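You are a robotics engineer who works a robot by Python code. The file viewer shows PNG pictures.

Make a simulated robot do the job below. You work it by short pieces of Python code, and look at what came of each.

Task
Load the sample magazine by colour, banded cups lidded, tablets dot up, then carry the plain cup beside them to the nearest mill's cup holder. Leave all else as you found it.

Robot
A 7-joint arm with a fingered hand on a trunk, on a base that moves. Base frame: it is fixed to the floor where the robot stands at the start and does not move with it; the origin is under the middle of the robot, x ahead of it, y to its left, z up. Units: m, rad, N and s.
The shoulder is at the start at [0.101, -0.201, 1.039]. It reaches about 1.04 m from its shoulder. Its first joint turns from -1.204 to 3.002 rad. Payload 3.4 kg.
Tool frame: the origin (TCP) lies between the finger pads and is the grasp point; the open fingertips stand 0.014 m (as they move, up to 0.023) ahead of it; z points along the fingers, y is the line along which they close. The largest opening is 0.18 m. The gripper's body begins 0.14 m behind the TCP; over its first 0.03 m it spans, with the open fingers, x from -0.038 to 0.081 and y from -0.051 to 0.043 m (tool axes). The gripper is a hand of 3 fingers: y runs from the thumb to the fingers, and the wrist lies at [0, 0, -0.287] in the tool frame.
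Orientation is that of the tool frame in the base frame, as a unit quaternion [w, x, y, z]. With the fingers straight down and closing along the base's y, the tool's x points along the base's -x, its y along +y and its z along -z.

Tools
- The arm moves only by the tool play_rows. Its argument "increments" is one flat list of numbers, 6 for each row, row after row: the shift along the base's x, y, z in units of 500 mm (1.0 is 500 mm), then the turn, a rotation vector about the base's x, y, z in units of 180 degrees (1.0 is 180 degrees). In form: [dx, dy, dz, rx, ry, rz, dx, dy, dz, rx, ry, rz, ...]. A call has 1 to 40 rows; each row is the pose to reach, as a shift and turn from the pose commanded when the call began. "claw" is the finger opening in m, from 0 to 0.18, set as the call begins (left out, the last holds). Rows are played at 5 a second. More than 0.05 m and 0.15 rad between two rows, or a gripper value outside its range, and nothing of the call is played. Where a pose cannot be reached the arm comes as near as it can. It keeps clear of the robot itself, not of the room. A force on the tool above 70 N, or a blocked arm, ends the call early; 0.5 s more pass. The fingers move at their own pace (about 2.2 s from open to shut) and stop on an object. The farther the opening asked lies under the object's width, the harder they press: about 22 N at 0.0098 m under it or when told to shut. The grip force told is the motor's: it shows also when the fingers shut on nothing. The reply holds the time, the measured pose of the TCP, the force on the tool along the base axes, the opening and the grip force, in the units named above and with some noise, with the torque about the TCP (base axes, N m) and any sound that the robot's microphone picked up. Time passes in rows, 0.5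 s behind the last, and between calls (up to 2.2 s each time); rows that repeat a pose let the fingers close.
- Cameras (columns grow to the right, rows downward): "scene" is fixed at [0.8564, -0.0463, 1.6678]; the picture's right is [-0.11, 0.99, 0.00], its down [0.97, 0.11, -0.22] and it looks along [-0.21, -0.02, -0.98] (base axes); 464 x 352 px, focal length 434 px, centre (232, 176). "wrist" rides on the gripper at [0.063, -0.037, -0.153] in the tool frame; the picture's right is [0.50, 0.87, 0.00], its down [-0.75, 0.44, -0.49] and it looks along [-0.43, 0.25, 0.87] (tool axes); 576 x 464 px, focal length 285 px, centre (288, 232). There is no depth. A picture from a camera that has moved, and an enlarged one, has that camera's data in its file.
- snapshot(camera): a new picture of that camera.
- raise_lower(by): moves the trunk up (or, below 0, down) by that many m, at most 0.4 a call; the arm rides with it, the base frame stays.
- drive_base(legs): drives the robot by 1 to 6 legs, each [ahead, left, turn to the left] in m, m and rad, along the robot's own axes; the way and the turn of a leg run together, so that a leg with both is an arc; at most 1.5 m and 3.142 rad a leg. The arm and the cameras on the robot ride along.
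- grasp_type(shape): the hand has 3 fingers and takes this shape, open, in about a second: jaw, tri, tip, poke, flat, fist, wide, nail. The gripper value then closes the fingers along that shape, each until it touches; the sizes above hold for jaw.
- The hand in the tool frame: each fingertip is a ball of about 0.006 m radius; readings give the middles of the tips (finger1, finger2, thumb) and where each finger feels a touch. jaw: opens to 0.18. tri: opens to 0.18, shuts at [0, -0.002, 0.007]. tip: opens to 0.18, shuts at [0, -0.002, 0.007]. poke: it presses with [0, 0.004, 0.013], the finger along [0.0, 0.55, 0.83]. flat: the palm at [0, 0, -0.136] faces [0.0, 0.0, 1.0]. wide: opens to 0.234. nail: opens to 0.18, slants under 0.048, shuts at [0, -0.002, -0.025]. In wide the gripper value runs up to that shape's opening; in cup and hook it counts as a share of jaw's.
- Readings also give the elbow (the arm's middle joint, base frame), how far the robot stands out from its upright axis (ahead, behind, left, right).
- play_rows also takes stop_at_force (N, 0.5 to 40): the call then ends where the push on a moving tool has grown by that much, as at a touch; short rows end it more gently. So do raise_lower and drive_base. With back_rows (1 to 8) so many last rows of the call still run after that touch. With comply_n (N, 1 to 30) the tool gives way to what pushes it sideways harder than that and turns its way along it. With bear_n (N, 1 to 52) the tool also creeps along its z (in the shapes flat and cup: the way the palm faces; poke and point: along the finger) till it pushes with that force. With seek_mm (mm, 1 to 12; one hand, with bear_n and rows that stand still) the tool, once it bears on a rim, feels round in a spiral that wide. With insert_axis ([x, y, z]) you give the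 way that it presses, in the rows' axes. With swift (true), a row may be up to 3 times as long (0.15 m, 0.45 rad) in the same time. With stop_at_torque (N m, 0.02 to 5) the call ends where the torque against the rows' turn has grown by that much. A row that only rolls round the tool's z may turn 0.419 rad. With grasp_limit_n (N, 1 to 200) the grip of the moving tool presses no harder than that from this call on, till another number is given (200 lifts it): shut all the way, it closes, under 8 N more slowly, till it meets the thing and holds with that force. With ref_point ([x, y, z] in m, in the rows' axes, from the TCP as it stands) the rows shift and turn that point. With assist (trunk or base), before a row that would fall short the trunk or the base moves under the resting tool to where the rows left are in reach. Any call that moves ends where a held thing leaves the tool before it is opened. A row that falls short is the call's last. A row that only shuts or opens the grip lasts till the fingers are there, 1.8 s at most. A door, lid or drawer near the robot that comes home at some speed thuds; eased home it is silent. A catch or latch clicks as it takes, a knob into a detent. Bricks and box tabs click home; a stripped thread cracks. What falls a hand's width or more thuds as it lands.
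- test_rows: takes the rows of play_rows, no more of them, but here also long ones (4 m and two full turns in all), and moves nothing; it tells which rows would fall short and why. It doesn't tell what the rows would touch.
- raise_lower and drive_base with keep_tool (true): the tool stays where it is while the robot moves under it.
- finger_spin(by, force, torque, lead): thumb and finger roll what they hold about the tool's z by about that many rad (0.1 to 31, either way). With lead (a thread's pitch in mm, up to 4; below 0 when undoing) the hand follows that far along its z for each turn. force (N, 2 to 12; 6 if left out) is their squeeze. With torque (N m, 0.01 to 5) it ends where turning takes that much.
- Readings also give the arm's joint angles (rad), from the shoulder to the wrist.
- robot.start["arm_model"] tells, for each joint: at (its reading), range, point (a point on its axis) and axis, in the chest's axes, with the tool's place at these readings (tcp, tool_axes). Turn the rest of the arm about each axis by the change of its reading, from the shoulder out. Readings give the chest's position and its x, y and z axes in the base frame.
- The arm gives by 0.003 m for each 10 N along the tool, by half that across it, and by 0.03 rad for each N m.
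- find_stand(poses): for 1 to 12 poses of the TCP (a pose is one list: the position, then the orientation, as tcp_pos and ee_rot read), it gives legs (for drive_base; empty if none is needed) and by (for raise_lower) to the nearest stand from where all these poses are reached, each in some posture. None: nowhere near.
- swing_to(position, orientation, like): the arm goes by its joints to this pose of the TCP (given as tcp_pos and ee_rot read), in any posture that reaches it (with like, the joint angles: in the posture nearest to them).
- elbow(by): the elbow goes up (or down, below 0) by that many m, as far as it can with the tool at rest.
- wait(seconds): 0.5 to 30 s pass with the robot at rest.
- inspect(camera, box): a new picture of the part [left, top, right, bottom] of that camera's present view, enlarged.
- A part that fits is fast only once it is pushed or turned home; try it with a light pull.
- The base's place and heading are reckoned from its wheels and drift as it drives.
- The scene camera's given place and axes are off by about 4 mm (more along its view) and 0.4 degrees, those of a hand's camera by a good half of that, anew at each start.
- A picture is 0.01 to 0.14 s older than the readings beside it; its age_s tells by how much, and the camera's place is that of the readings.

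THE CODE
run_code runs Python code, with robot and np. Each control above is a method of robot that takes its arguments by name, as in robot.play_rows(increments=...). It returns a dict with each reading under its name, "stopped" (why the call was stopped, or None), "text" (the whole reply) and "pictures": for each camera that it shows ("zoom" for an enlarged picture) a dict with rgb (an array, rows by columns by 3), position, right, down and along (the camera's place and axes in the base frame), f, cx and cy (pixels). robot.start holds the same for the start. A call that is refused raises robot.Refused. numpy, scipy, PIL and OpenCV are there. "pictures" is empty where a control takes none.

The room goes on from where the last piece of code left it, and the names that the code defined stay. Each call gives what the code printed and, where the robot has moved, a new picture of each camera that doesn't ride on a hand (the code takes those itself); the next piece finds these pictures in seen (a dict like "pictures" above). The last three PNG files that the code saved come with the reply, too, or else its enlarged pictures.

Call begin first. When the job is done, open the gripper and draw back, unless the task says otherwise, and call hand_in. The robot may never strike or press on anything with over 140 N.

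Request:
begin()

```text
The code runs in /workdir/runs/start0.
t: 0.0
tcp_pos: [0.3803, 0.1846, 0.842]
ee_rot: [0.0, 0.0, 1.0, 0.0]
force: [-0.1, -0.4, 1.1]
ft_torque: [0.0, -0.01, 0.0]
finger_gap: 0.1801
gripper_force: 0.0
shape: jaw
fingertips: [[0.0827, 0.0478, 0.0069], [-0.0827, 0.0481, 0.007], [0.0001, -0.096, 0.0073]]
joint angles: [1.662, -0.094, -1.192, 2.108, 1.607, -2.007, 0.602]
elbow: [0.4769, -0.1329, 0.9809]
trunk travel left (down, up): [-0.15, 0.392]
robot x, y, heading: [-0.0021, 0.0019, 0.002]
stands out: [0.561, 0.256, 0.242, 0.266]
chest position: [0.0853, -0.0015, 1.0433]
chest axes: [[0.9609, 0.0003, -0.2767], [0.0, 1.0, 0.0011], [0.2767, -0.001, 0.9609]]
at 0 s; pictures: scene
```

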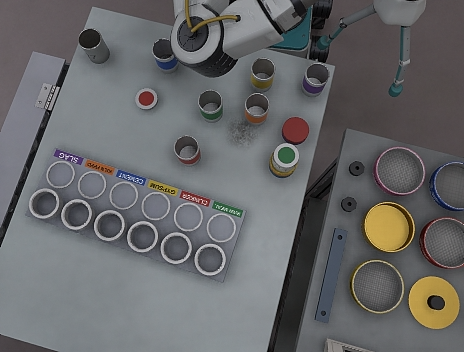

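```python
print(robot.start.keys())
print(robot.start['text'])
print(robot.start['arm_model'])
from PIL import Image
def save(p,name,scale=1):
    im=Image.fromarray(p['rgb'].astype(np.uint8))
    if scale!=1: im=im.resize((int(im.width*scale),int(im.height*scale)),Image.LANCZOS)
    im.save(name)
r=robot.snapshot(camera='wrist'); print(r['text']); w=r['pictures']['wrist']; save(w,'w.png',1.5)
print({k:v for k,v in w.items() if k!='rgb'})
r=robot.inspect(camera='scene',box=[10,130,260,300]); z=r['pictures']['zoom']; save(z,'z1.png'); print({k:v for k,v in z.items() if k!='rgb'}, z['rgb'].shape)
r=robot.inspect(camera='scene',box=[120,20,340,190]); z=r['pictures']['zoom']; save(z,'z2.png')
```

```text
dict_keys(['stopped', 'text', 't', 'tcp_pos', 'ee_rot', 'force', 'ft_torque', 'finger_gap', 'gripper_force', 'shape', 'fingertips', 'joint angles', 'elbow', 'trunk travel left (down, up)', 'robot x, y, heading', 'stands out', 'chest position', 'chest axes', 'pictures', 'arm_model'])
t: 0.0
tcp_pos: [0.3803, 0.1846, 0.842]
ee_rot: [0.0, 0.0, 1.0, 0.0]
force: [-0.1, -0.4, 1.1]
ft_torque: [0.0, -0.01, 0.0]
finger_gap: 0.1801
gripper_force: 0.0
shape: jaw
fingertips: [[0.0827, 0.0478, 0.0069], [-0.0827, 0.0481, 0.007], [0.0001, -0.096, 0.0073]]
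joint angles: [1.662, -0.094, -1.192, 2.108, 1.607, -2.007, 0.602]
elbow: [0.4769, -0.1329, 0.9809]
trunk travel left (down, up): [-0.15, 0.392]
robot x, y, heading: [-0.0021, 0.0019, 0.002]
stands out: [0.561, 0.256, 0.242, 0.266]
chest position: [0.0853, -0.0015, 1.0433]
chest axes: [[0.9609, 0.0003, -0.2767], [0.0, 1.0, 0.0011], [0.2767, -0.001, 0.9609]]
{'at': [1.66086, -0.09407, -1.19223, 2.10783, 1.60727, -2.00695, 0.60231], 'range': [[-1.15192, 2.96706], [-0.40143, 2.56563], [-2.56563, 2.56563], [0.03491, 2.51327], [-2.86234, 2.86234], [-2.00713, 2.00713], [-3.00197, 3.00197]], 'point': [[0.0152, -0.125, -0.0002], [0.0151, -0.1999, -0.0001], [0.1296, -0.189, 0.0107], [0.3926, -0.1341, 0.0475], [0.3485, -0.0314, 0.0856], [0.2533, 0.1868, 0.1637], [0.2687, 0.1867, 0.1109]], 'axis': [[-0.0003, -1.0, 0.001], [0.0944, -0.001, -0.9955], [0.9912, 0.0938, 0.0939], [-0.0532, -0.367, 0.9287], [-0.6114, 0.7473, 0.2602], [0.7909, 0.567, 0.2302], [0.2805, -0.0016, -0.9599]], 'slides': [False, False, False, False, False, False, False], 'tcp': [0.3339, 0.1863, -0.112], 'tool_axes': [[-0.9599, -0.0006, -0.2805], [-0.0001, 1.0, -0.0017], [0.2805, -0.0016, -0.9599]]}
taken
{'position': array([0.3171, 0.1484, 0.9945]), 'right': array([-0.5001,  0.8659,  0.0015]), 'down': array([0.7549, 0.4351, 0.4908]), 'along': array([ 0.4243,  0.2465, -0.8713]), 'f': 284.6, 'cx': 288.0, 'cy': 232.0, 'age_s': 0.028}
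{'position': array([ 0.8564, -0.0463,  1.6678]), 'right': array([-0.1124,  0.9937,  0.    ]), 'down': array([ 0.9704,  0.1098, -0.2151]), 'along': array([-0.2137, -0.0242, -0.9766]), 'f': 805.5, 'cx': 412.0, 'cy': 103.6, 'age_s': 0.091} (352, 464, 3)
at 0 s; pictures: w.png, z1.png, z2.png
```

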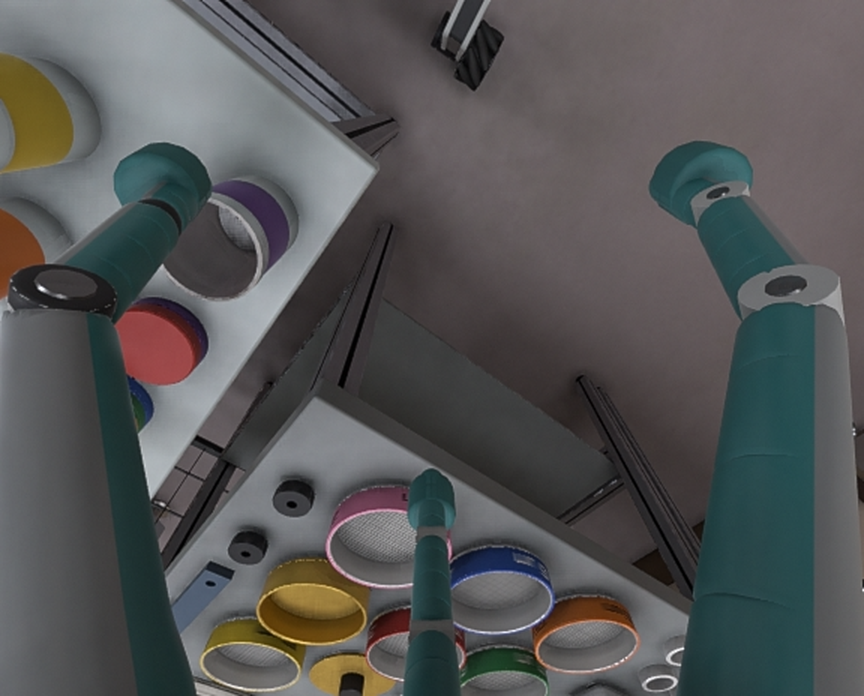

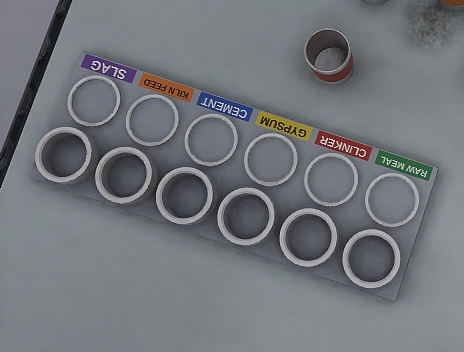

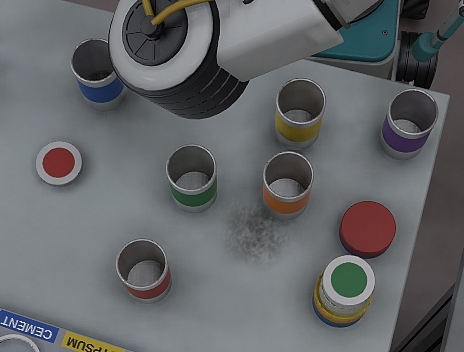

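```python
def zoom(cam,box,name,scale=2):
    r=robot.inspect(camera=cam,box=box); z=r['pictures']['zoom']; save(z,name,scale); return z
z1=zoom('scene',[245,105,335,185],'z1.png')
z2=zoom('scene',[65,15,185,120],'z2.png')
z3=zoom('scene',[130,175,250,285],'z3.png')
```

```text
at 0 s; pictures: z1.png, z2.png, z3.png
```

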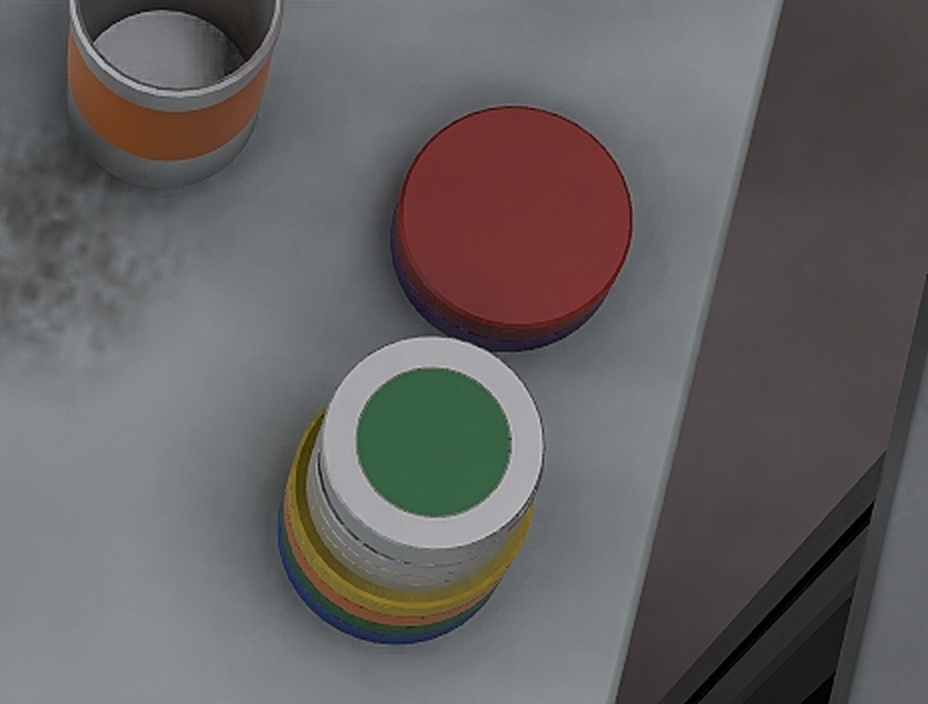

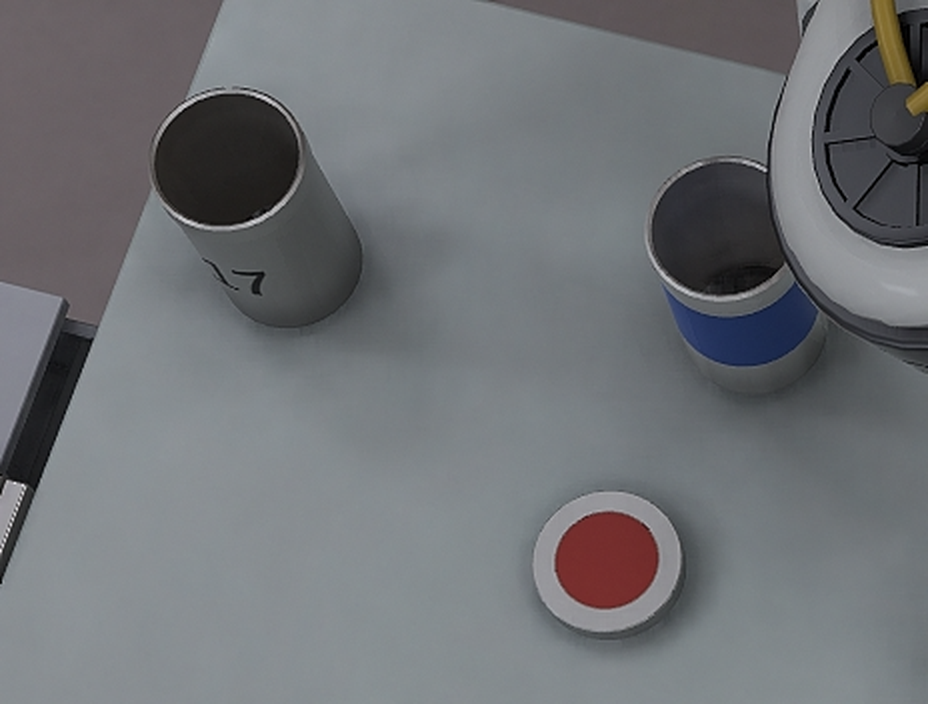

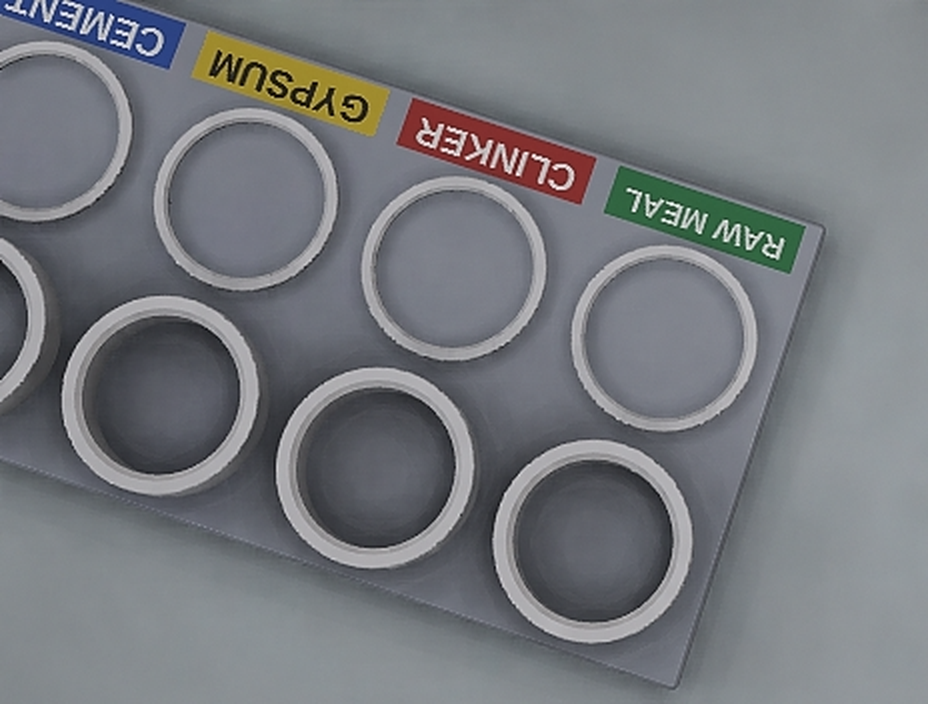

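```python
import time, cv2
from scipy.spatial.transform import Rotation as Rot
np.set_printoptions(precision=4,suppress=True,linewidth=150)
def q2R(q): return Rot.from_quat([q[1],q[2],q[3],q[0]])
def R2q(R):
    q=R.as_quat(); return [float(q[3]),float(q[0]),float(q[1]),float(q[2])]
def ray(p,u,v):
    d=np.array(p['along'])+np.array(p['right'])*(u-p['cx'])/p['f']+np.array(p['down'])*(v-p['cy'])/p['f']
    return np.array(p['position']),d/np.linalg.norm(d)
def onz(p,u,v,z):
    o,d=ray(p,u,v); return o+d*(z-o[2])/d[2]
def proj(p,X):
    d=np.atleast_2d(X)-p['position']; a=d@p['along']
    uv=np.stack([p['cx']+p['f']*(d@p['right'])/a,p['cy']+p['f']*(d@p['down'])/a],-1)
    return uv[0] if np.ndim(X)==1 else uv
def tri(rays):
    A=np.zeros((3,3));b=np.zeros(3)
    for o,d in rays:
        M=np.eye(3)-np.outer(d,d);A+=M;b+=M@o
    X=np.linalg.solve(A,b)
    return X,[np.linalg.norm(np.cross(X-o,d)) for o,d in rays]
S0=robot.start['pictures']['scene']
print(tri([ray(S0,335.5,65),ray(w,378/1.5,165/1.5)]))
print(tri([ray(S0,345,128),ray(w,315/1.5,390/1.5)]))
print(tri([ray(S0,316,73),ray(w,212/1.5,245/1.5)]))
save(S0,'s.png',2.5)
```

```text
(array([0.3582, 0.139 , 0.73  ]), [np.float64(0.0028456819240825727), np.float64(0.0028456819240826377)])
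(array([0.5148, 0.1674, 0.7394]), [np.float64(0.0029409473011167485), np.float64(0.0029409473011167676)])
(array([0.4175, 0.0874, 0.7957]), [np.float64(0.0001699139300185597), np.float64(0.00016991393001847285)])
at 0 s; pictures: s.png
```

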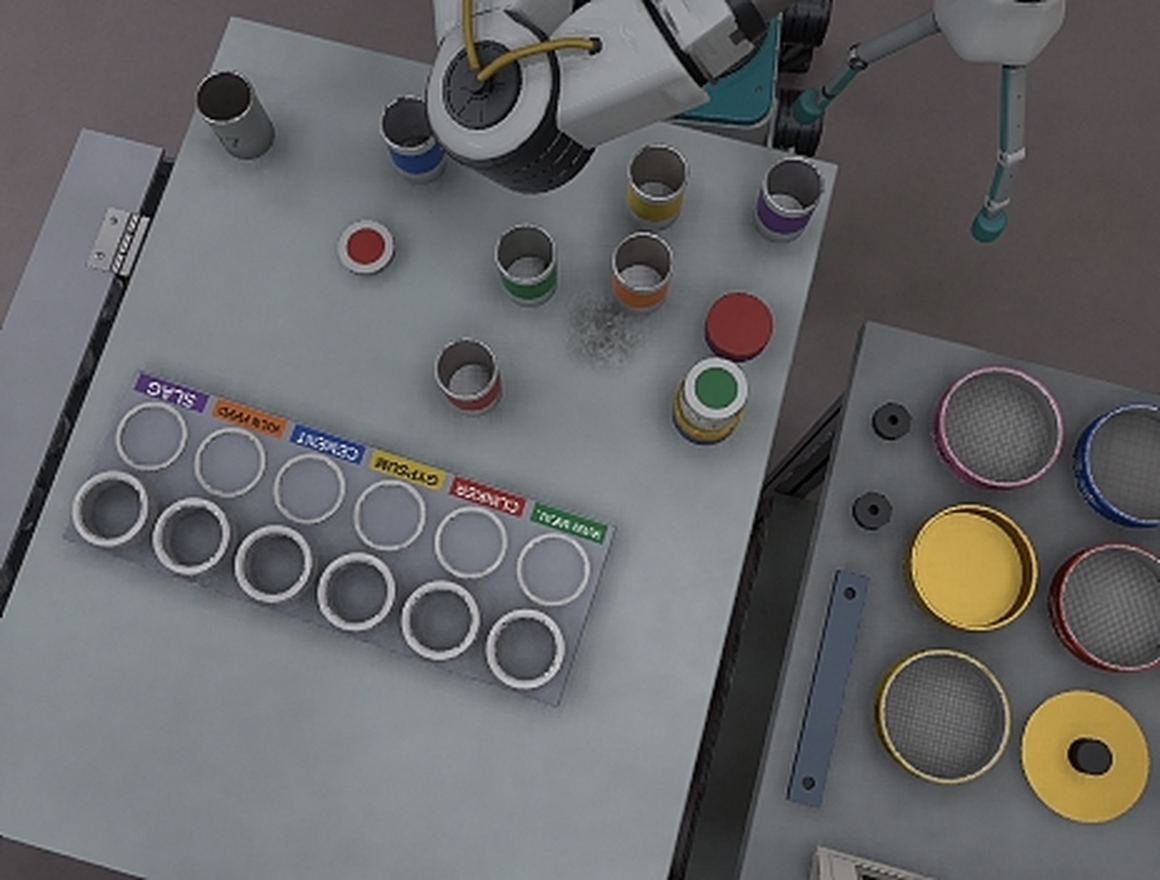

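```python
last={}
def upd(r,verbose=True):
    global last
    last=r
    if verbose:
        print('t',r['t'],'tcp',r['tcp_pos'],'q',r['ee_rot'],'F',r['force'],'gap',r['finger_gap'],'gf',r['gripper_force'],'stopped',r['stopped'])
    return r
r=upd(robot.raise_lower(by=0.25)); print(r['text'])
r=robot.snapshot(camera='wrist'); w=r['pictures']['wrist']; save(w,'w.png',1.5)
```

```text
t 3.5 tcp [0.3804, 0.1851, 1.0894] q [-0.001, -0.001, 1.0, 0.001] F [0.7, 0.6, -0.1] gap 0.1801 gf 0.0 stopped None
t: 3.5
tcp_pos: [0.3804, 0.1851, 1.0894]
ee_rot: [-0.001, -0.001, 1.0, 0.001]
force: [0.7, 0.6, -0.1]
ft_torque: [0.01, 0.02, 0.0]
finger_gap: 0.1801
gripper_force: 0.0
shape: jaw
fingertips: [[0.0827, 0.0478, 0.0069], [-0.0827, 0.0481, 0.007], [0.0001, -0.096, 0.0073]]
joint angles: [1.524, -0.007, -1.288, 1.937, 1.614, -1.857, 0.37]
elbow: [0.407, -0.1669, 1.2757]
trunk travel left (down, up): [-0.4, 0.142]
robot x, y, heading: [-0.0022, 0.0019, 0.002]
stands out: [0.482, 0.256, 0.241, 0.267]
chest position: [0.0094, -0.0019, 1.2905]
chest axes: [[0.9998, 0.0, -0.0185], [0.0, 1.0, 0.0012], [0.0185, -0.0012, 0.9998]]
at 4 s; pictures: scene, w.png
```

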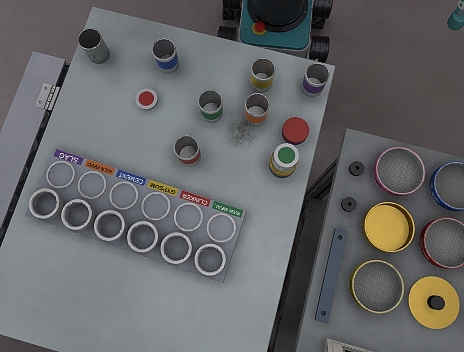

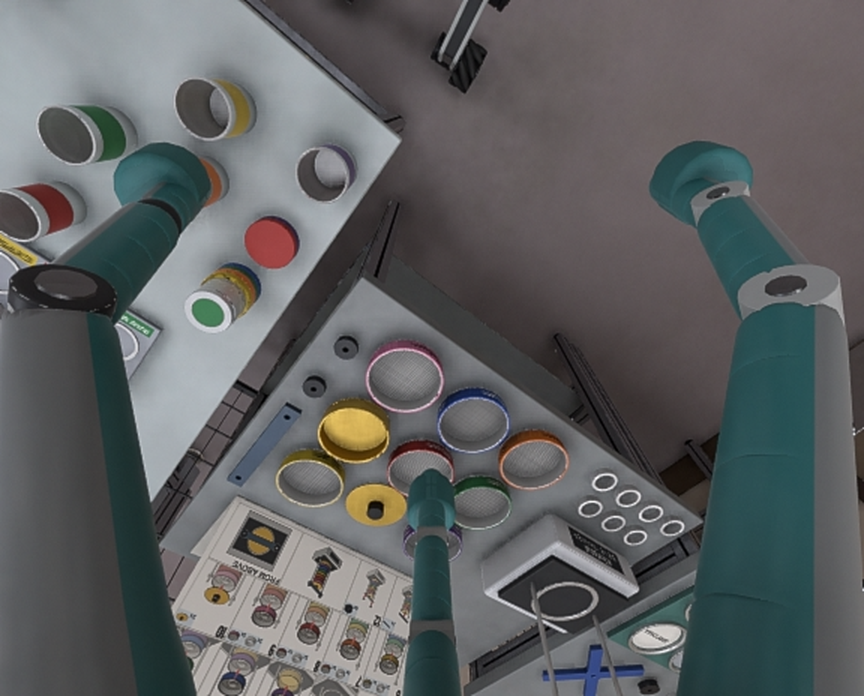

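```python
def cur():
    return np.array(last['tcp_pos']),q2R(last['ee_rot'])
def rows_to(wps,step=0.04,astep=0.13,start=None,ease=False):
    p0,R0=start if start is not None else cur()
    rows=[];pp,RR=p0,R0
    for p,R in wps:
        p=np.array(p,float) if p is not None else pp
        R=R if R is not None else RR
        rv=(R*RR.inv()).as_rotvec()
        n=max(1,int(np.ceil(max(np.linalg.norm(p-pp)/step,np.linalg.norm(rv)/astep))))
        for i in range(1,n+1):
            s=i/n
            pi=pp+(p-pp)*s; Ri=Rot.from_rotvec(rv*s)*RR
            rows.append(np.r_[(pi-p0)/0.5,(Ri*R0.inv()).as_rotvec()/np.pi])
        pp,RR=p,R
    return np.array(rows)
def flat(rows): return [float(x) for x in np.array(rows).ravel()]
def path(wps,step=0.04,astep=0.13,hold=0,verbose=True,**kw):
    rows=rows_to(wps,step,astep)
    if hold: rows=np.vstack([rows]+[rows[-1:]]*hold)
    if len(rows)>40: raise Exception('too many rows %d'%len(rows))
    r=robot.play_rows(increments=flat(rows),**kw)
    upd(r,verbose)
    if verbose:
        extra=[l for l in r['text'].split('\n') if l.split(':')[0] not in ('t','tcp_pos','ee_rot','force','ft_torque','finger_gap','gripper_force','shape','fingertips','joint angles','elbow','trunk travel left (down, up)','robot x, y, heading','stands out','chest position','chest axes')]
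        if extra: print('   ',extra)
    return r
def move(p=None,R=None,**kw): return path([(p,R)],**kw)
def test(wps,step=0.1,astep=0.3):
    rows=rows_to(wps,step,astep)
    r=robot.test_rows(increments=flat(rows)); return r['text']
Rdown=q2R([0,0,1,0])
def Rz(deg): return Rot.from_euler('z',deg,degrees=True)
def Rd(yaw): return Rz(yaw)*Rdown
CAMP=np.array([0.063,-0.037,-0.153])
p_,R_=cur()
CAMR=R_.inv().as_matrix()@np.stack([w['right'],w['down'],w['along']],1)
print(CAMR, R_.inv().apply(w['position']-p_))
def snap(name=None,scale=1.5,cam='wrist'):
    r=robot.snapshot(camera=cam); w=r['pictures'][cam]
    if name: save(w,name,scale)
    return w
def Rlook(az,el,roll=0):
    # tool rotation so that the camera looks along az/el, upright
    a,e=np.radians(az),np.radians(el)
    al=np.array([np.cos(a)*np.cos(e),np.sin(a)*np.cos(e),np.sin(e)])
    ri=np.array([np.sin(a),-np.cos(a),0]); do=np.cross(al,ri)
    C=np.stack([ri,do,al],1)@Rot.from_euler('z',roll,degrees=True).as_matrix()
    return Rot.from_matrix(C@CAMR.T)
for az in (0,-60,60):
  for roll in (0,180):
    R=Rlook(az,-25,roll); print(az,roll,R.as_matrix()[:,2],test([([0.55,-0.1+az/300,1.3],R)]))
```

```text
[[ 0.4989 -0.7555 -0.4247]
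 [ 0.8667  0.4344  0.2452]
 [-0.0008 -0.4904  0.8714]] [ 0.0627 -0.0354 -0.1542]
0 0 [0.9971 0.0008 0.0762] would fall short: row 8, 9, 10 (row 8: joint 4, 6 at its end (1 is at the shoulder); short by 0.005 m and 0.035 rad; another posture of the arm reaches the last pose; with assist the robot looks for a place from which the rows are in reach)
fingertips at the last pose, as now bent (base frame): [[0.552, -0.183, 1.351], [0.563, -0.1, 1.208], [0.552, -0.017, 1.351]]
0 180 [ 0.5825 -0.0008 -0.8128] every row is in reach
fingertips at the last pose, as now bent (base frame): [[0.514, -0.017, 1.269], [0.631, -0.1, 1.353], [0.514, -0.183, 1.27]]
-60 0 [ 0.4992 -0.8631  0.0762] would fall short: row 8 (row 8: joint 3, 6 at its end (1 is at the shoulder); short by 0.024 m and 0.087 rad; another posture of the arm reaches the last pose; with assist the robot looks for a place from which the rows are in reach)
fingertips at the last pose, as now bent (base frame): [[0.479, -0.344, 1.351], [0.556, -0.312, 1.208], [0.622, -0.261, 1.351]]
-60 180 [ 0.2906 -0.5049 -0.8128] every row is in reach
fingertips at the last pose, as now bent (base frame): [[0.603, -0.228, 1.269], [0.59, -0.371, 1.353], [0.459, -0.311, 1.27]]
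60 0 [0.4979 0.8639 0.0762] every row is in reach
fingertips at the last pose, as now bent (base frame): [[0.623, 0.062, 1.351], [0.556, 0.113, 1.208], [0.478, 0.144, 1.351]]
60 180 [ 0.2919  0.5041 -0.8128] every row is in reach
fingertips at the last pose, as now bent (base frame): [[0.46, 0.112, 1.269], [0.59, 0.171, 1.353], [0.603, 0.028, 1.27]]
at 4 s; pictures: scene
```

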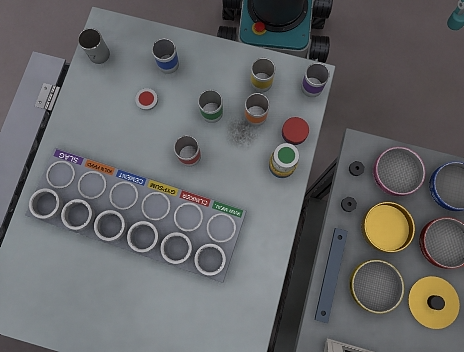

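```python
move([0.55,0.1,1.35],Rlook(60,-25,0)); snap('a.png')
print(last['joint angles'])
print(test([([0.7,-0.1,1.35],Rlook(0,-25,0))]))
print(test([([0.7,-0.1,1.35],Rlook(0,-25,0)),([0.55,-0.55,1.35],Rlook(-60,-25,0))]))
```

```text
t 8.5 tcp [0.551, 0.097, 1.3519] q [-0.52, 0.656, 0.175, 0.518] F [0.5, -0.1, 0.1] gap 0.1801 gf 0.0 stopped None
    ["joints allow a turn about the tool's z of: [1.222, -6.283]"]
[0.771, 0.471, -0.62, 2.368, 0.757, -0.796, 2.456]
every row is in reach
fingertips at the last pose, as now bent (base frame): [[0.702, -0.18, 1.4], [0.712, -0.097, 1.256], [0.701, -0.013, 1.399]]
every row is in reach
fingertips at the last pose, as now bent (base frame): [[0.478, -0.591, 1.4], [0.554, -0.559, 1.256], [0.622, -0.508, 1.399]]
at 9 s; pictures: scene, a.png
```

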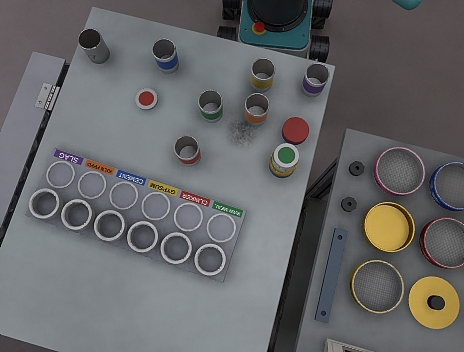

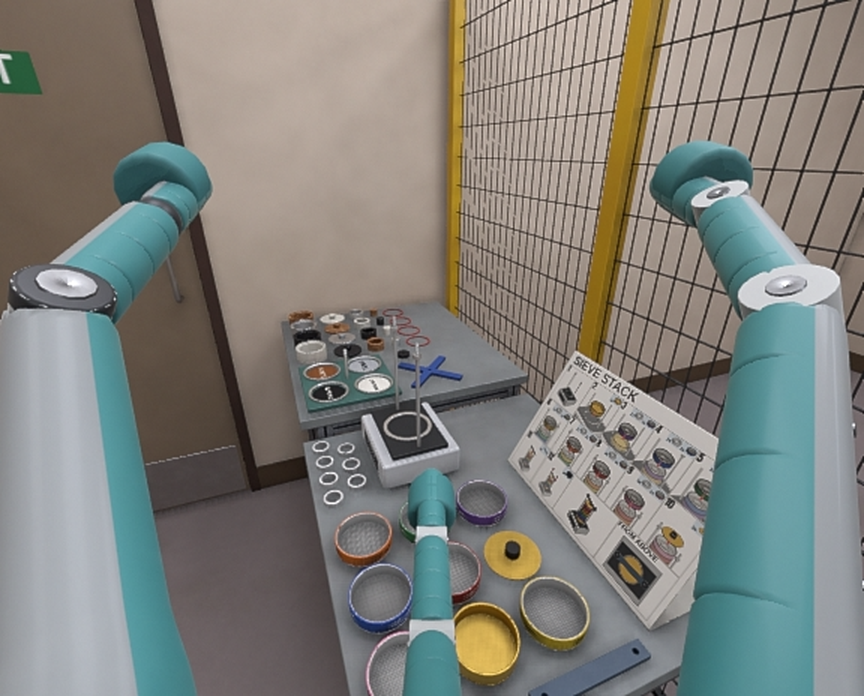

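```python
move([0.7,-0.1,1.35],Rlook(0,-25,0)); wa=snap('a.png')
move([0.55,-0.55,1.35],Rlook(-60,-25,0)); wb=snap('b.png')
print(last['joint angles'])
print(test([([0.25,-0.75,1.35],Rlook(-110,-25,0))]))
```

```text
t 11.6 tcp [0.699, -0.0964, 1.3517] q [-0.19, 0.657, -0.174, 0.709] F [-0.5, -0.3, -0.4] gap 0.1801 gf 0.1 stopped None
    ["joints allow a turn about the tool's z of: [0.873, -6.283]"]
t 14.6 tcp [0.5477, -0.5497, 1.35] q [0.191, 0.483, -0.481, 0.707] F [0.4, -0.4, 0.4] gap 0.1801 gf 0.1 stopped None
    ["joints allow a turn about the tool's z of: [0.873, -6.283]"]
[0.592, 0.386, -0.061, 2.079, -0.85, -1.457, 2.67]
every row is in reach
fingertips at the last pose, as now bent (base frame): [[0.172, -0.726, 1.398], [0.246, -0.764, 1.254], [0.328, -0.782, 1.398]]
at 15 s; pictures: scene, a.png, b.png
```

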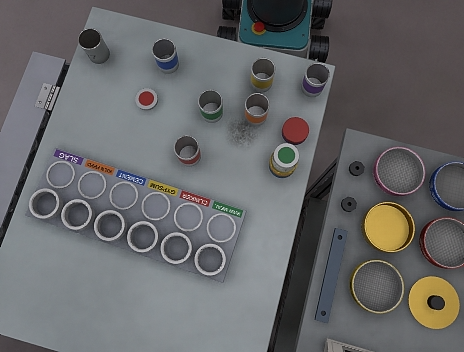

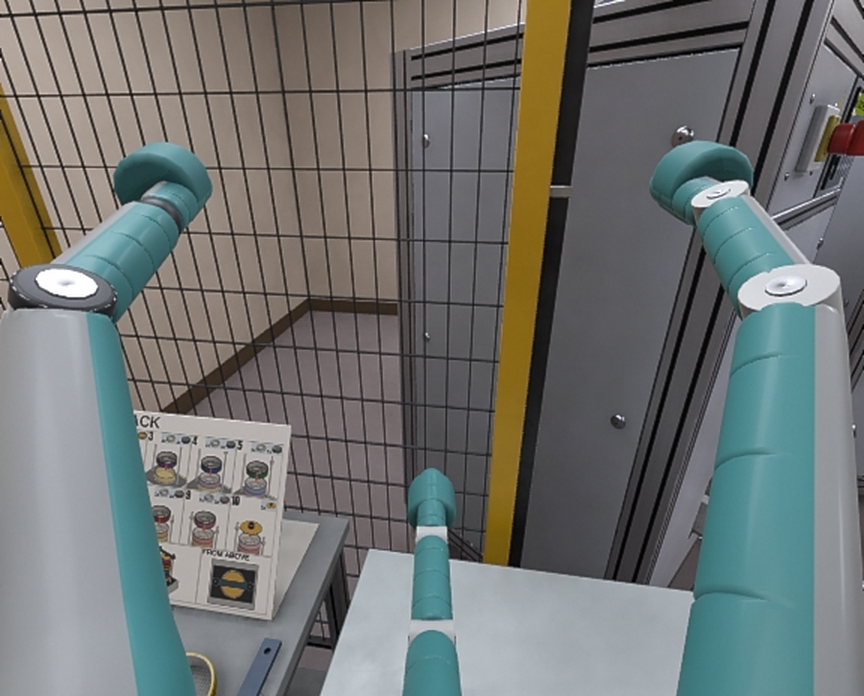

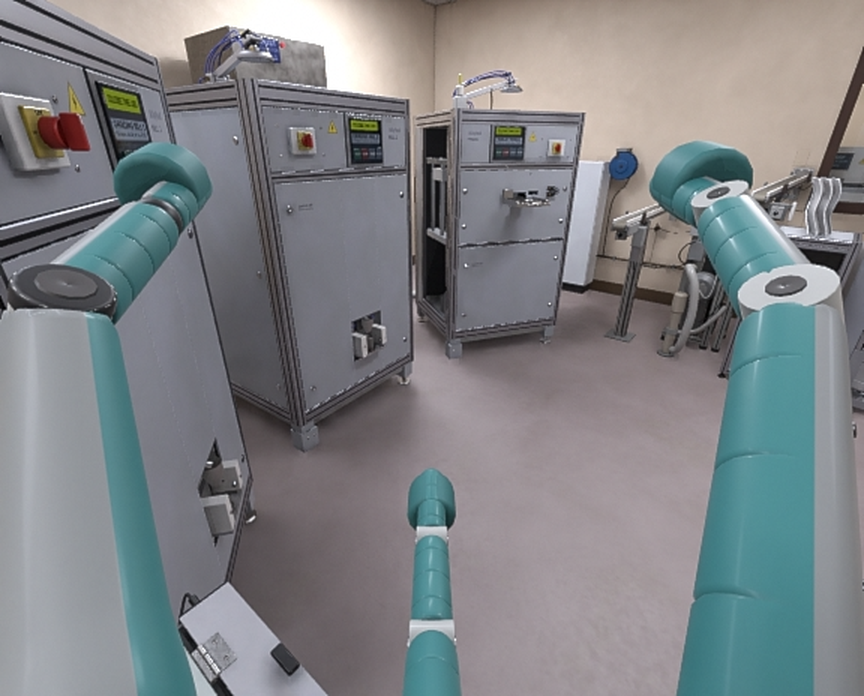

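```python
za=zoom('wrist',[105,275,195,375],'a.png',1.5)
zb=zoom('wrist',[0,20,130,130],'b.png',1.5)
zc=zoom('wrist',[170,50,400,250],'c.png',2)
```

```text
at 15 s; pictures: a.png, b.png, c.png
```

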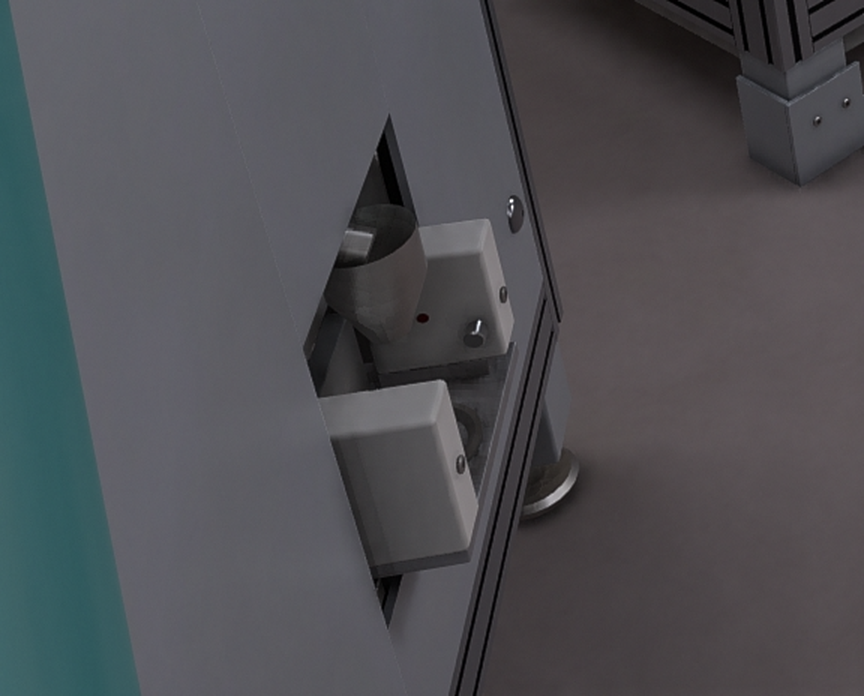

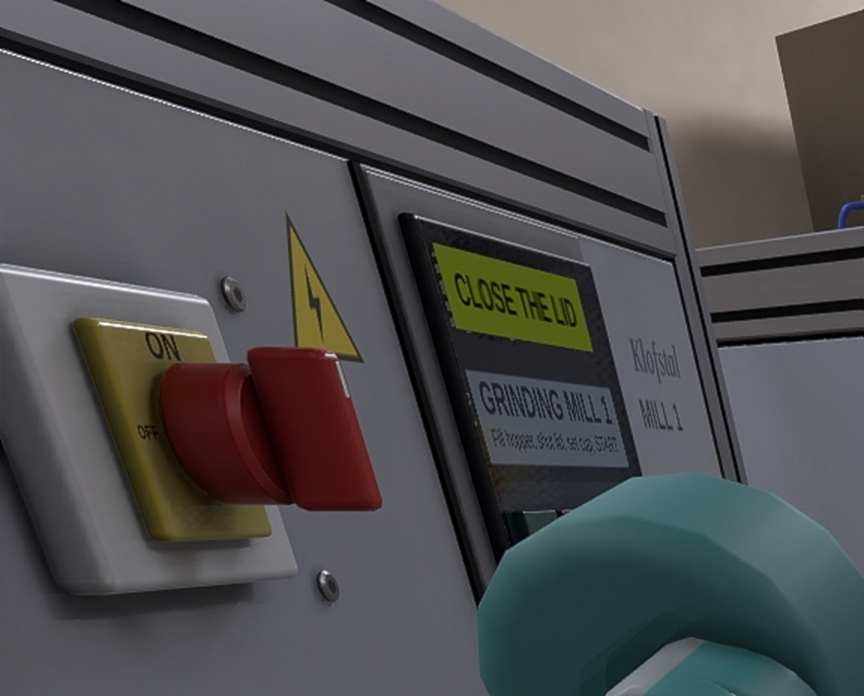

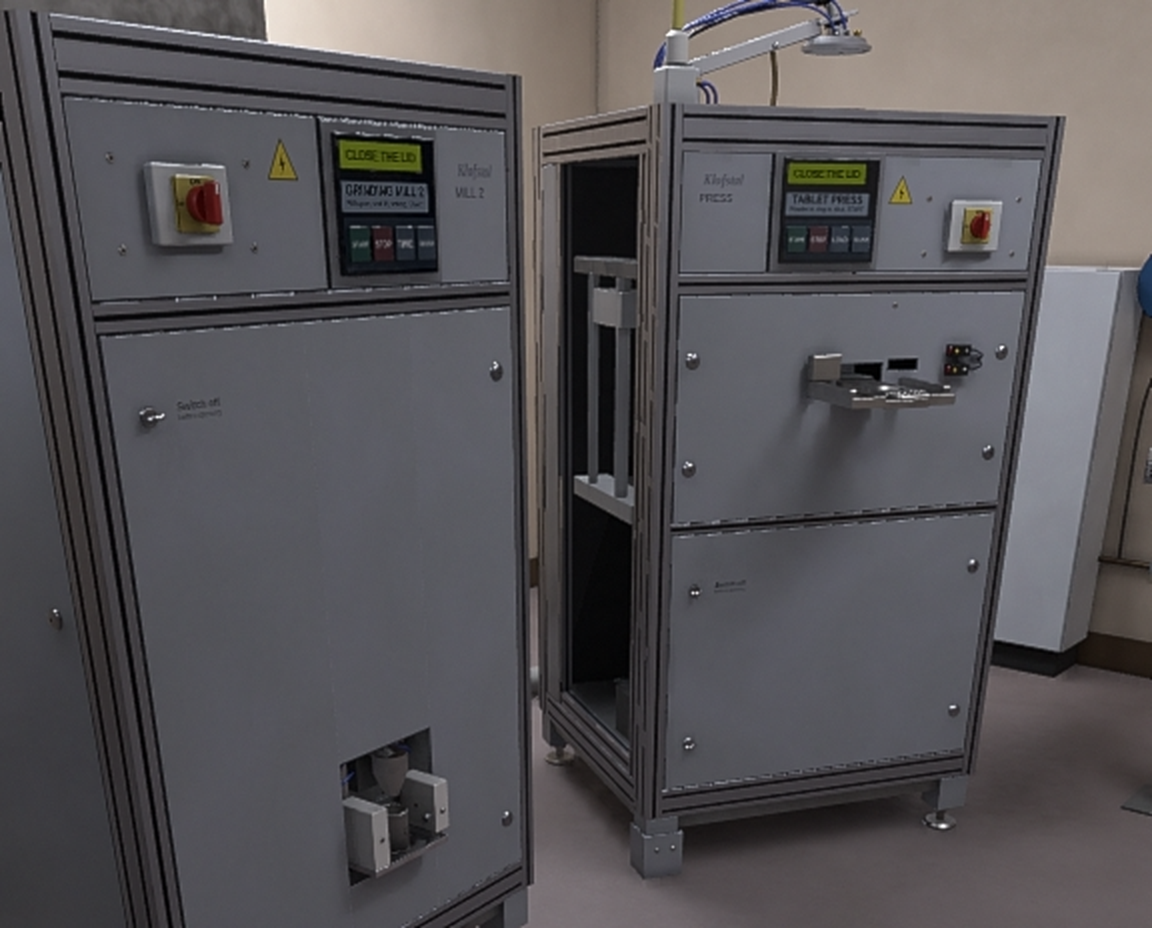

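```python
move([0.25,-0.75,1.35],Rlook(-110,-25,0)); wc=snap('a.png')
move([0.45,-0.65,1.2],Rlook(-45,-55,0)); wd=snap('b.png')
print(last['joint angles'])
```

```text
t 17.0 tcp [0.2528, -0.7504, 1.3512] q [-0.471, -0.237, 0.637, -0.562] F [0.9, -0.1, -0.1] gap 0.1801 gf 0.0 stopped None
    ["joints allow a turn about the tool's z of: [0.349, -5.934]"]
t 19.8 tcp [0.45, -0.6492, 1.1981] q [0.071, 0.669, -0.518, 0.528] F [0.1, 0.6, 0.2] gap 0.1801 gf 0.0 stopped None
    ["joints allow a turn about the tool's z of: [3.84, -6.283]"]
[0.438, 0.38, 0.531, 2.323, -0.106, -1.761, 2.215]
at 20 s; pictures: scene, a.png, b.png
```

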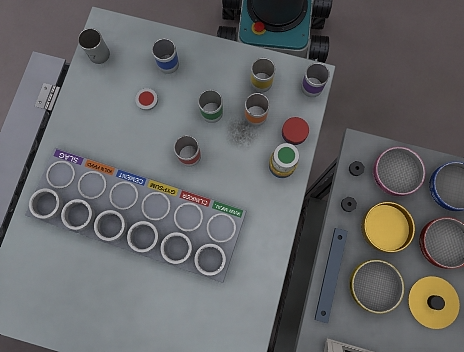

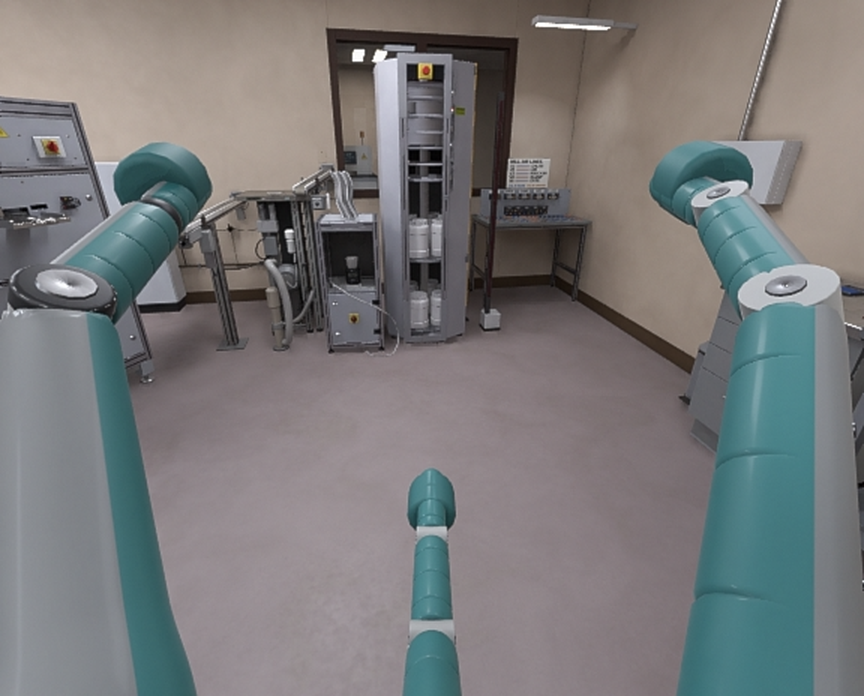

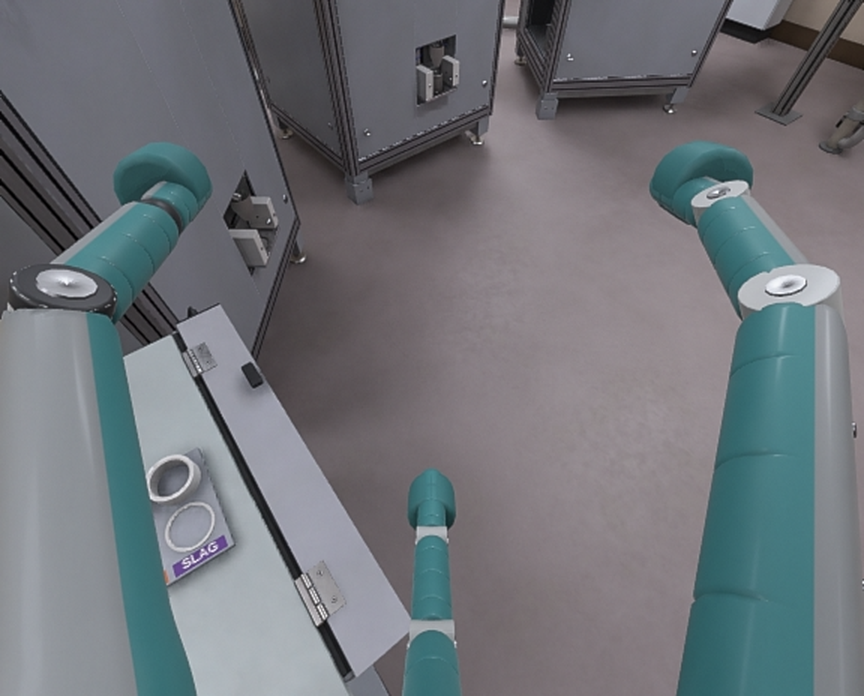

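```python
def lookat(X,dist,az,el,roll=0,off=(0,0)):
    # tcp pose so that camera looks at X from dist along az/el
    R=Rlook(az,el,roll)
    al=R.apply(CAMR[:,2]); c=np.array(X)-al*dist
    return c-R.apply(CAMP),R
views={}
def view(name,file=None,scale=1.5):
    w=snap(file,scale); w=dict(w); w['tcp']=np.array(last['tcp_pos']); w['q']=last['ee_rot']; views[name]=w; return w
print(onz(S0,283,163,0.73),onz(S0,295,133,0.73))
for az in (0,30,60,90,-30):
    P,R=lookat([0.55,0.03,0.76],0.35,az,-45)
    print(az,P,R.as_matrix()[:,2],test([([0.5,-0.2,1.15],None),(P+[0,0,0.1],R),(P,R)]))
```

```text
[0.609 0.04  0.73 ] [0.5362 0.0609 0.73  ]
0 [0.4302 0.0295 0.8959] [ 0.963   0.0008 -0.2694] would fall short: row 8, 9 (row 8: the arm would meet the robot's body; short by 0.078 m and 0.227 rad; another posture of the arm reaches the last pose; with assist the robot looks for a place from which the rows are in reach)
fingertips at the last pose, as now bent (base frame): [[0.448, -0.055, 0.94], [0.41, 0.028, 0.802], [0.448, 0.112, 0.94]]
30 [ 0.4465 -0.0304  0.8959] [ 0.8336  0.4822 -0.2694] would fall short: row 8, 9, 10, 11 (row 8: the arm would meet the robot's body; short by 0.029 m and 0.175 rad; another posture of the arm reaches the last pose; with assist the robot looks for a place from which the rows are in reach)
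fingertips at the last pose, as now bent (base frame): [[0.503, -0.093, 0.94], [0.428, -0.041, 0.802], [0.42, 0.05, 0.94]]
60 [ 0.4905 -0.074   0.8959] [ 0.4808  0.8344 -0.2694] would fall short: row 8, 9, 10, 11, 12, 13 (row 8: joint 4 at its end (1 is at the shoulder); short by 0.028 m and 0.279 rad; another posture of the arm reaches the last pose; with assist the robot looks for a place from which the rows are in reach)
fingertips at the last pose, as now bent (base frame): [[0.571, -0.099, 0.94], [0.479, -0.092, 0.802], [0.426, -0.017, 0.94]]
90 [ 0.5505 -0.0898  0.8959] [-0.0008  0.963  -0.2694] would fall short: row 7, 8, 9, 10, 11, 12, 13, 14 (row 7: the arm would meet the robot's body; short by 0.005 m and 0.052 rad; another posture of the arm reaches the last pose; with assist the robot looks for a place from which the rows are in reach)
fingertips at the last pose, as now bent (base frame): [[0.632, -0.071, 0.94], [0.549, -0.11, 0.802], [0.466, -0.072, 0.94]]
-30 [0.446  0.0895 0.8959] [ 0.8344 -0.4808 -0.2694] would fall short: row 7, 8, 9, 10 (row 7: the arm would meet the robot's body; short by 0.013 m and 0.017 rad; another posture of the arm reaches the last pose; with assist the robot looks for a place from which the rows are in reach)
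fingertips at the last pose, as now bent (base frame): [[0.42, 0.007, 0.94], [0.428, 0.098, 0.802], [0.503, 0.151, 0.94]]
at 20 s; pictures: scene
```

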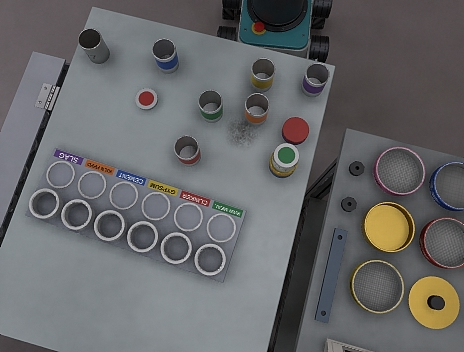

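```python
wps=[([0.5,-0.3,1.1],Rd(0)),([0.48,-0.08,0.92],Rd(0))]
print(test(wps))
```

```text
would fall short: row 5, 6, 7, 8, 9, 10 (row 5: joint 2, 7 at its end (1 is at the shoulder); short by 0.027 m and 0.14 rad; another posture of the arm reaches the last pose; with assist the robot looks for a place from which the rows are in reach)
fingertips at the last pose, as now bent (base frame): [[0.395, -0.033, 0.913], [0.561, -0.033, 0.913], [0.478, -0.177, 0.913]]
at 20 s; pictures: scene
```

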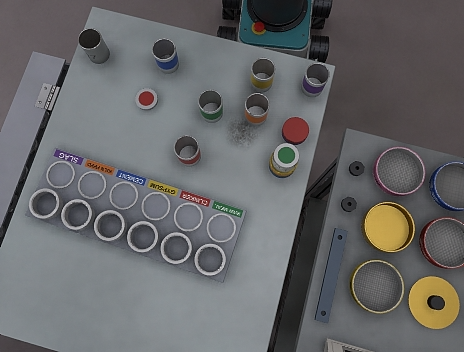

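```python
AM=robot.start['arm_model']
Q0=np.array(AM['at']);QR=np.array(AM['range']);PT=np.array(AM['point']);AX=np.array(AM['axis']);AX/=np.linalg.norm(AX,axis=1)[:,None]
T0=np.array(AM['tcp']);TA=np.array(AM['tool_axes']).T
def chest(r=None):
    r=r or last
    return np.array(r['chest position']),np.array(r['chest axes']).T
def fk(q,ch=None,full=False):
    cp,cR=ch or chest()
    R=np.eye(3);t=np.zeros(3);pts=[];axs=[]
    for i in range(7):
        pts.append(cp+cR@(R@PT[i]+t));axs.append(cR@R@AX[i])
        Ri=Rot.from_rotvec(AX[i]*(q[i]-Q0[i])).as_matrix()
        t=R@(PT[i]-Ri@PT[i])+t;R=R@Ri
    p=cp+cR@(R@T0+t);Rm=cR@R@TA
    if full: return p,Rm,np.array(pts),np.array(axs)
    return p,Rm
p,Rm=fk(last['joint angles']);print(p,last['tcp_pos'],R2q(Rot.from_matrix(Rm)),last['ee_rot'])
def ik(p,R,q0,ch=None,it=80):
    q=np.array(q0,float);mid=QR.mean(1);half=(QR[:,1]-QR[:,0])/2
    for k in range(it):
        pp,Rm,pts,axs=fk(q,ch,True)
        e=np.r_[p-pp,0.3*(R*Rot.from_matrix(Rm).inv()).as_rotvec()]
        J=np.vstack([np.cross(axs,pp-pts).T,0.3*axs.T])
        Jp=J.T@np.linalg.inv(J@J.T+1e-4*np.eye(6))
        g=-((q-mid)/half)**5/half*0.3 if k<it-10 else np.zeros(7)
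        dq=Jp@e+(np.eye(7)-Jp@J)@g
        dq*=min(1,0.3/max(1e-9,np.abs(dq).max()))
        q=np.clip(q+dq,QR[:,0],QR[:,1])
    return q,np.linalg.norm(e),np.minimum(q-QR[:,0],QR[:,1]-q).min(),pts[3]
qs=[1.524,-0.007,-1.288,1.937,1.614,-1.857,0.37]
for P in ([0.48,-0.08,0.92],[0.6,0.04,0.76],[0.8,-0.45,0.76],[0.4,-0.4,0.78],[0.85,-0.1,0.76]):
  for yaw in (0,-90,90,180):
    print(P,yaw,ik(np.array(P),Rd(yaw),qs))
```

```text
[ 0.4453 -0.6479  1.1996] [0.45, -0.6492, 1.1981] [0.07064898411555871, 0.6681024964000933, -0.5171518861805054, 0.5302845481129429] [0.071, 0.669, -0.518, 0.528]
[0.48, -0.08, 0.92] 0 (array([ 1.5168,  0.6637, -1.736 ,  2.1077,  1.4185, -1.4251, -0.1112]), np.float64(3.4038904587575336e-16), np.float64(0.4055957810592701), array([ 0.3434, -0.4177,  1.2636]))
[0.48, -0.08, 0.92] -90 (array([ 1.5125,  0.664 , -1.731 ,  2.1073,  1.4169, -1.4288,  1.4589]), np.float64(2.2127327269178798e-16), np.float64(0.4059661311249072), array([ 0.3433, -0.4177,  1.2624]))
[0.48, -0.08, 0.92] 90 (array([ 1.522 ,  0.6633, -1.742 ,  2.1077,  1.4206, -1.4207, -1.6816]), np.float64(1.6953134986130466e-16), np.float64(0.4055693909562583), array([ 0.3436, -0.4176,  1.2651]))
[0.48, -0.08, 0.92] 180 (array([ 1.7375,  0.6139, -1.9892,  2.1095,  1.5098, -1.2282, -3.002 ]), np.float64(0.06933459169234289), np.float64(0.0), array([ 0.3513, -0.4039,  1.3273]))
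[0.6, 0.04, 0.76] 0 (array([ 1.1755,  0.166 , -1.6255,  1.2749,  1.2123, -1.3477, -0.4095]), np.float64(2.0543735768861292e-16), np.float64(0.5674266638003851), array([ 0.3745, -0.237 ,  1.1368]))
[0.6, 0.04, 0.76] -90 (array([ 1.1683,  0.1655, -1.614 ,  1.2737,  1.2032, -1.3548,  1.158 ]), np.float64(2.8203001246084333e-16), np.float64(0.5669595026952783), array([ 0.3735, -0.2368,  1.1346]))
[0.6, 0.04, 0.76] 90 (array([ 1.2021,  0.1661, -1.6677,  1.2775,  1.2459, -1.3209, -1.97  ]), np.float64(2.7087250708990695e-16), np.float64(0.5675278515686533), array([ 0.3779, -0.2372,  1.145 ]))
[0.6, 0.04, 0.76] 180 (array([ 1.426 ,  0.1125, -2.0289,  1.291 ,  1.5404, -1.0757, -3.002 ]), np.float64(0.14619961013056157), np.float64(0.0), array([ 0.4004, -0.2202,  1.2161]))
[0.8, -0.45, 0.76] 0 (array([ 1.2473,  0.4326, -1.5812,  0.4734,  1.5698, -1.2155, -1.5247]), np.float64(0.09959124130147716), np.float64(0.4385279227141312), array([ 0.3793, -0.283 ,  1.167 ]))
[0.8, -0.45, 0.76] -90 (array([ 1.25  ,  0.3384, -1.5579,  0.2804,  1.5936, -1.213 , -0.0614]), np.float64(0.09753003721370727), np.float64(0.24547703902094536), array([ 0.3574, -0.3561,  1.1734]))
[0.8, -0.45, 0.76] 90 (array([ 1.2491,  0.3101, -1.5548,  0.2215,  1.599 , -1.2274, -3.002 ]), np.float64(0.11836336051119063), np.float64(0.0), array([ 0.3613, -0.346 ,  1.1719]))
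[0.8, -0.45, 0.76] 180 (array([ 1.2461,  0.4595, -1.5495,  0.5115,  1.5645, -1.2146, -3.002 ]), np.float64(0.5569748574724964), np.float64(0.0), array([ 0.378 , -0.2932,  1.1702]))
[0.4, -0.4, 0.78] 0 (array([ 0.8172,  1.3459, -1.38  ,  2.0983,  1.1226, -1.1864, -0.7454]), np.float64(3.45951329458284e-16), np.float64(0.41498965795899245), array([ 0.11  , -0.5734,  1.2133]))
[0.4, -0.4, 0.78] -90 (array([ 0.7973,  1.3444, -1.3573,  2.098 ,  1.1211, -1.1913,  0.8232]), np.float64(2.576866124370686e-16), np.float64(0.4153081820361004), array([ 0.1093, -0.5733,  1.2118]))
[0.4, -0.4, 0.78] 90 (array([ 0.8886,  1.3496, -1.4607,  2.0985,  1.1283, -1.17  , -2.309 ]), np.float64(1.4738417978591718e-16), np.float64(0.4147626399485569), array([ 0.1129, -0.5738,  1.2185]))
[0.4, -0.4, 0.78] 180 (array([ 1.8424,  1.2381, -2.5656,  2.1051,  1.2   , -0.8893, -3.002 ]), np.float64(0.22736592677649056), np.float64(0.0), array([ 0.1636, -0.5648,  1.2967]))
[0.85, -0.1, 0.76] 0 (array([ 1.277 ,  0.0322, -1.7008,  0.493 ,  1.5646, -1.2163, -1.083 ]), np.float64(0.11832706798491796), np.float64(0.4336371655046932), array([ 0.38  , -0.1299,  1.1682]))
[0.85, -0.1, 0.76] -90 (array([ 1.2754, -0.0262, -1.7324,  0.3731,  1.5684, -1.1515,  0.437 ]), np.float64(0.10224134924348162), np.float64(0.33818656334501473), array([ 0.3744, -0.1082,  1.1671]))
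[0.85, -0.1, 0.76] 90 (array([ 1.2629, -0.0959, -1.6744,  0.2287,  1.5936, -1.2253, -2.7984]), np.float64(0.11848149797157875), np.float64(0.19382574231562538), array([ 0.3889, -0.1925,  1.1717]))
[0.85, -0.1, 0.76] 180 (array([ 1.2765,  0.0161, -1.6924,  0.4567,  1.5669, -1.2313, -2.9889]), np.float64(0.44179846523224986), np.float64(0.013067575368988837), array([ 0.379 , -0.1238,  1.169 ]))
at 20 s; pictures: none, as the robot has not moved
```

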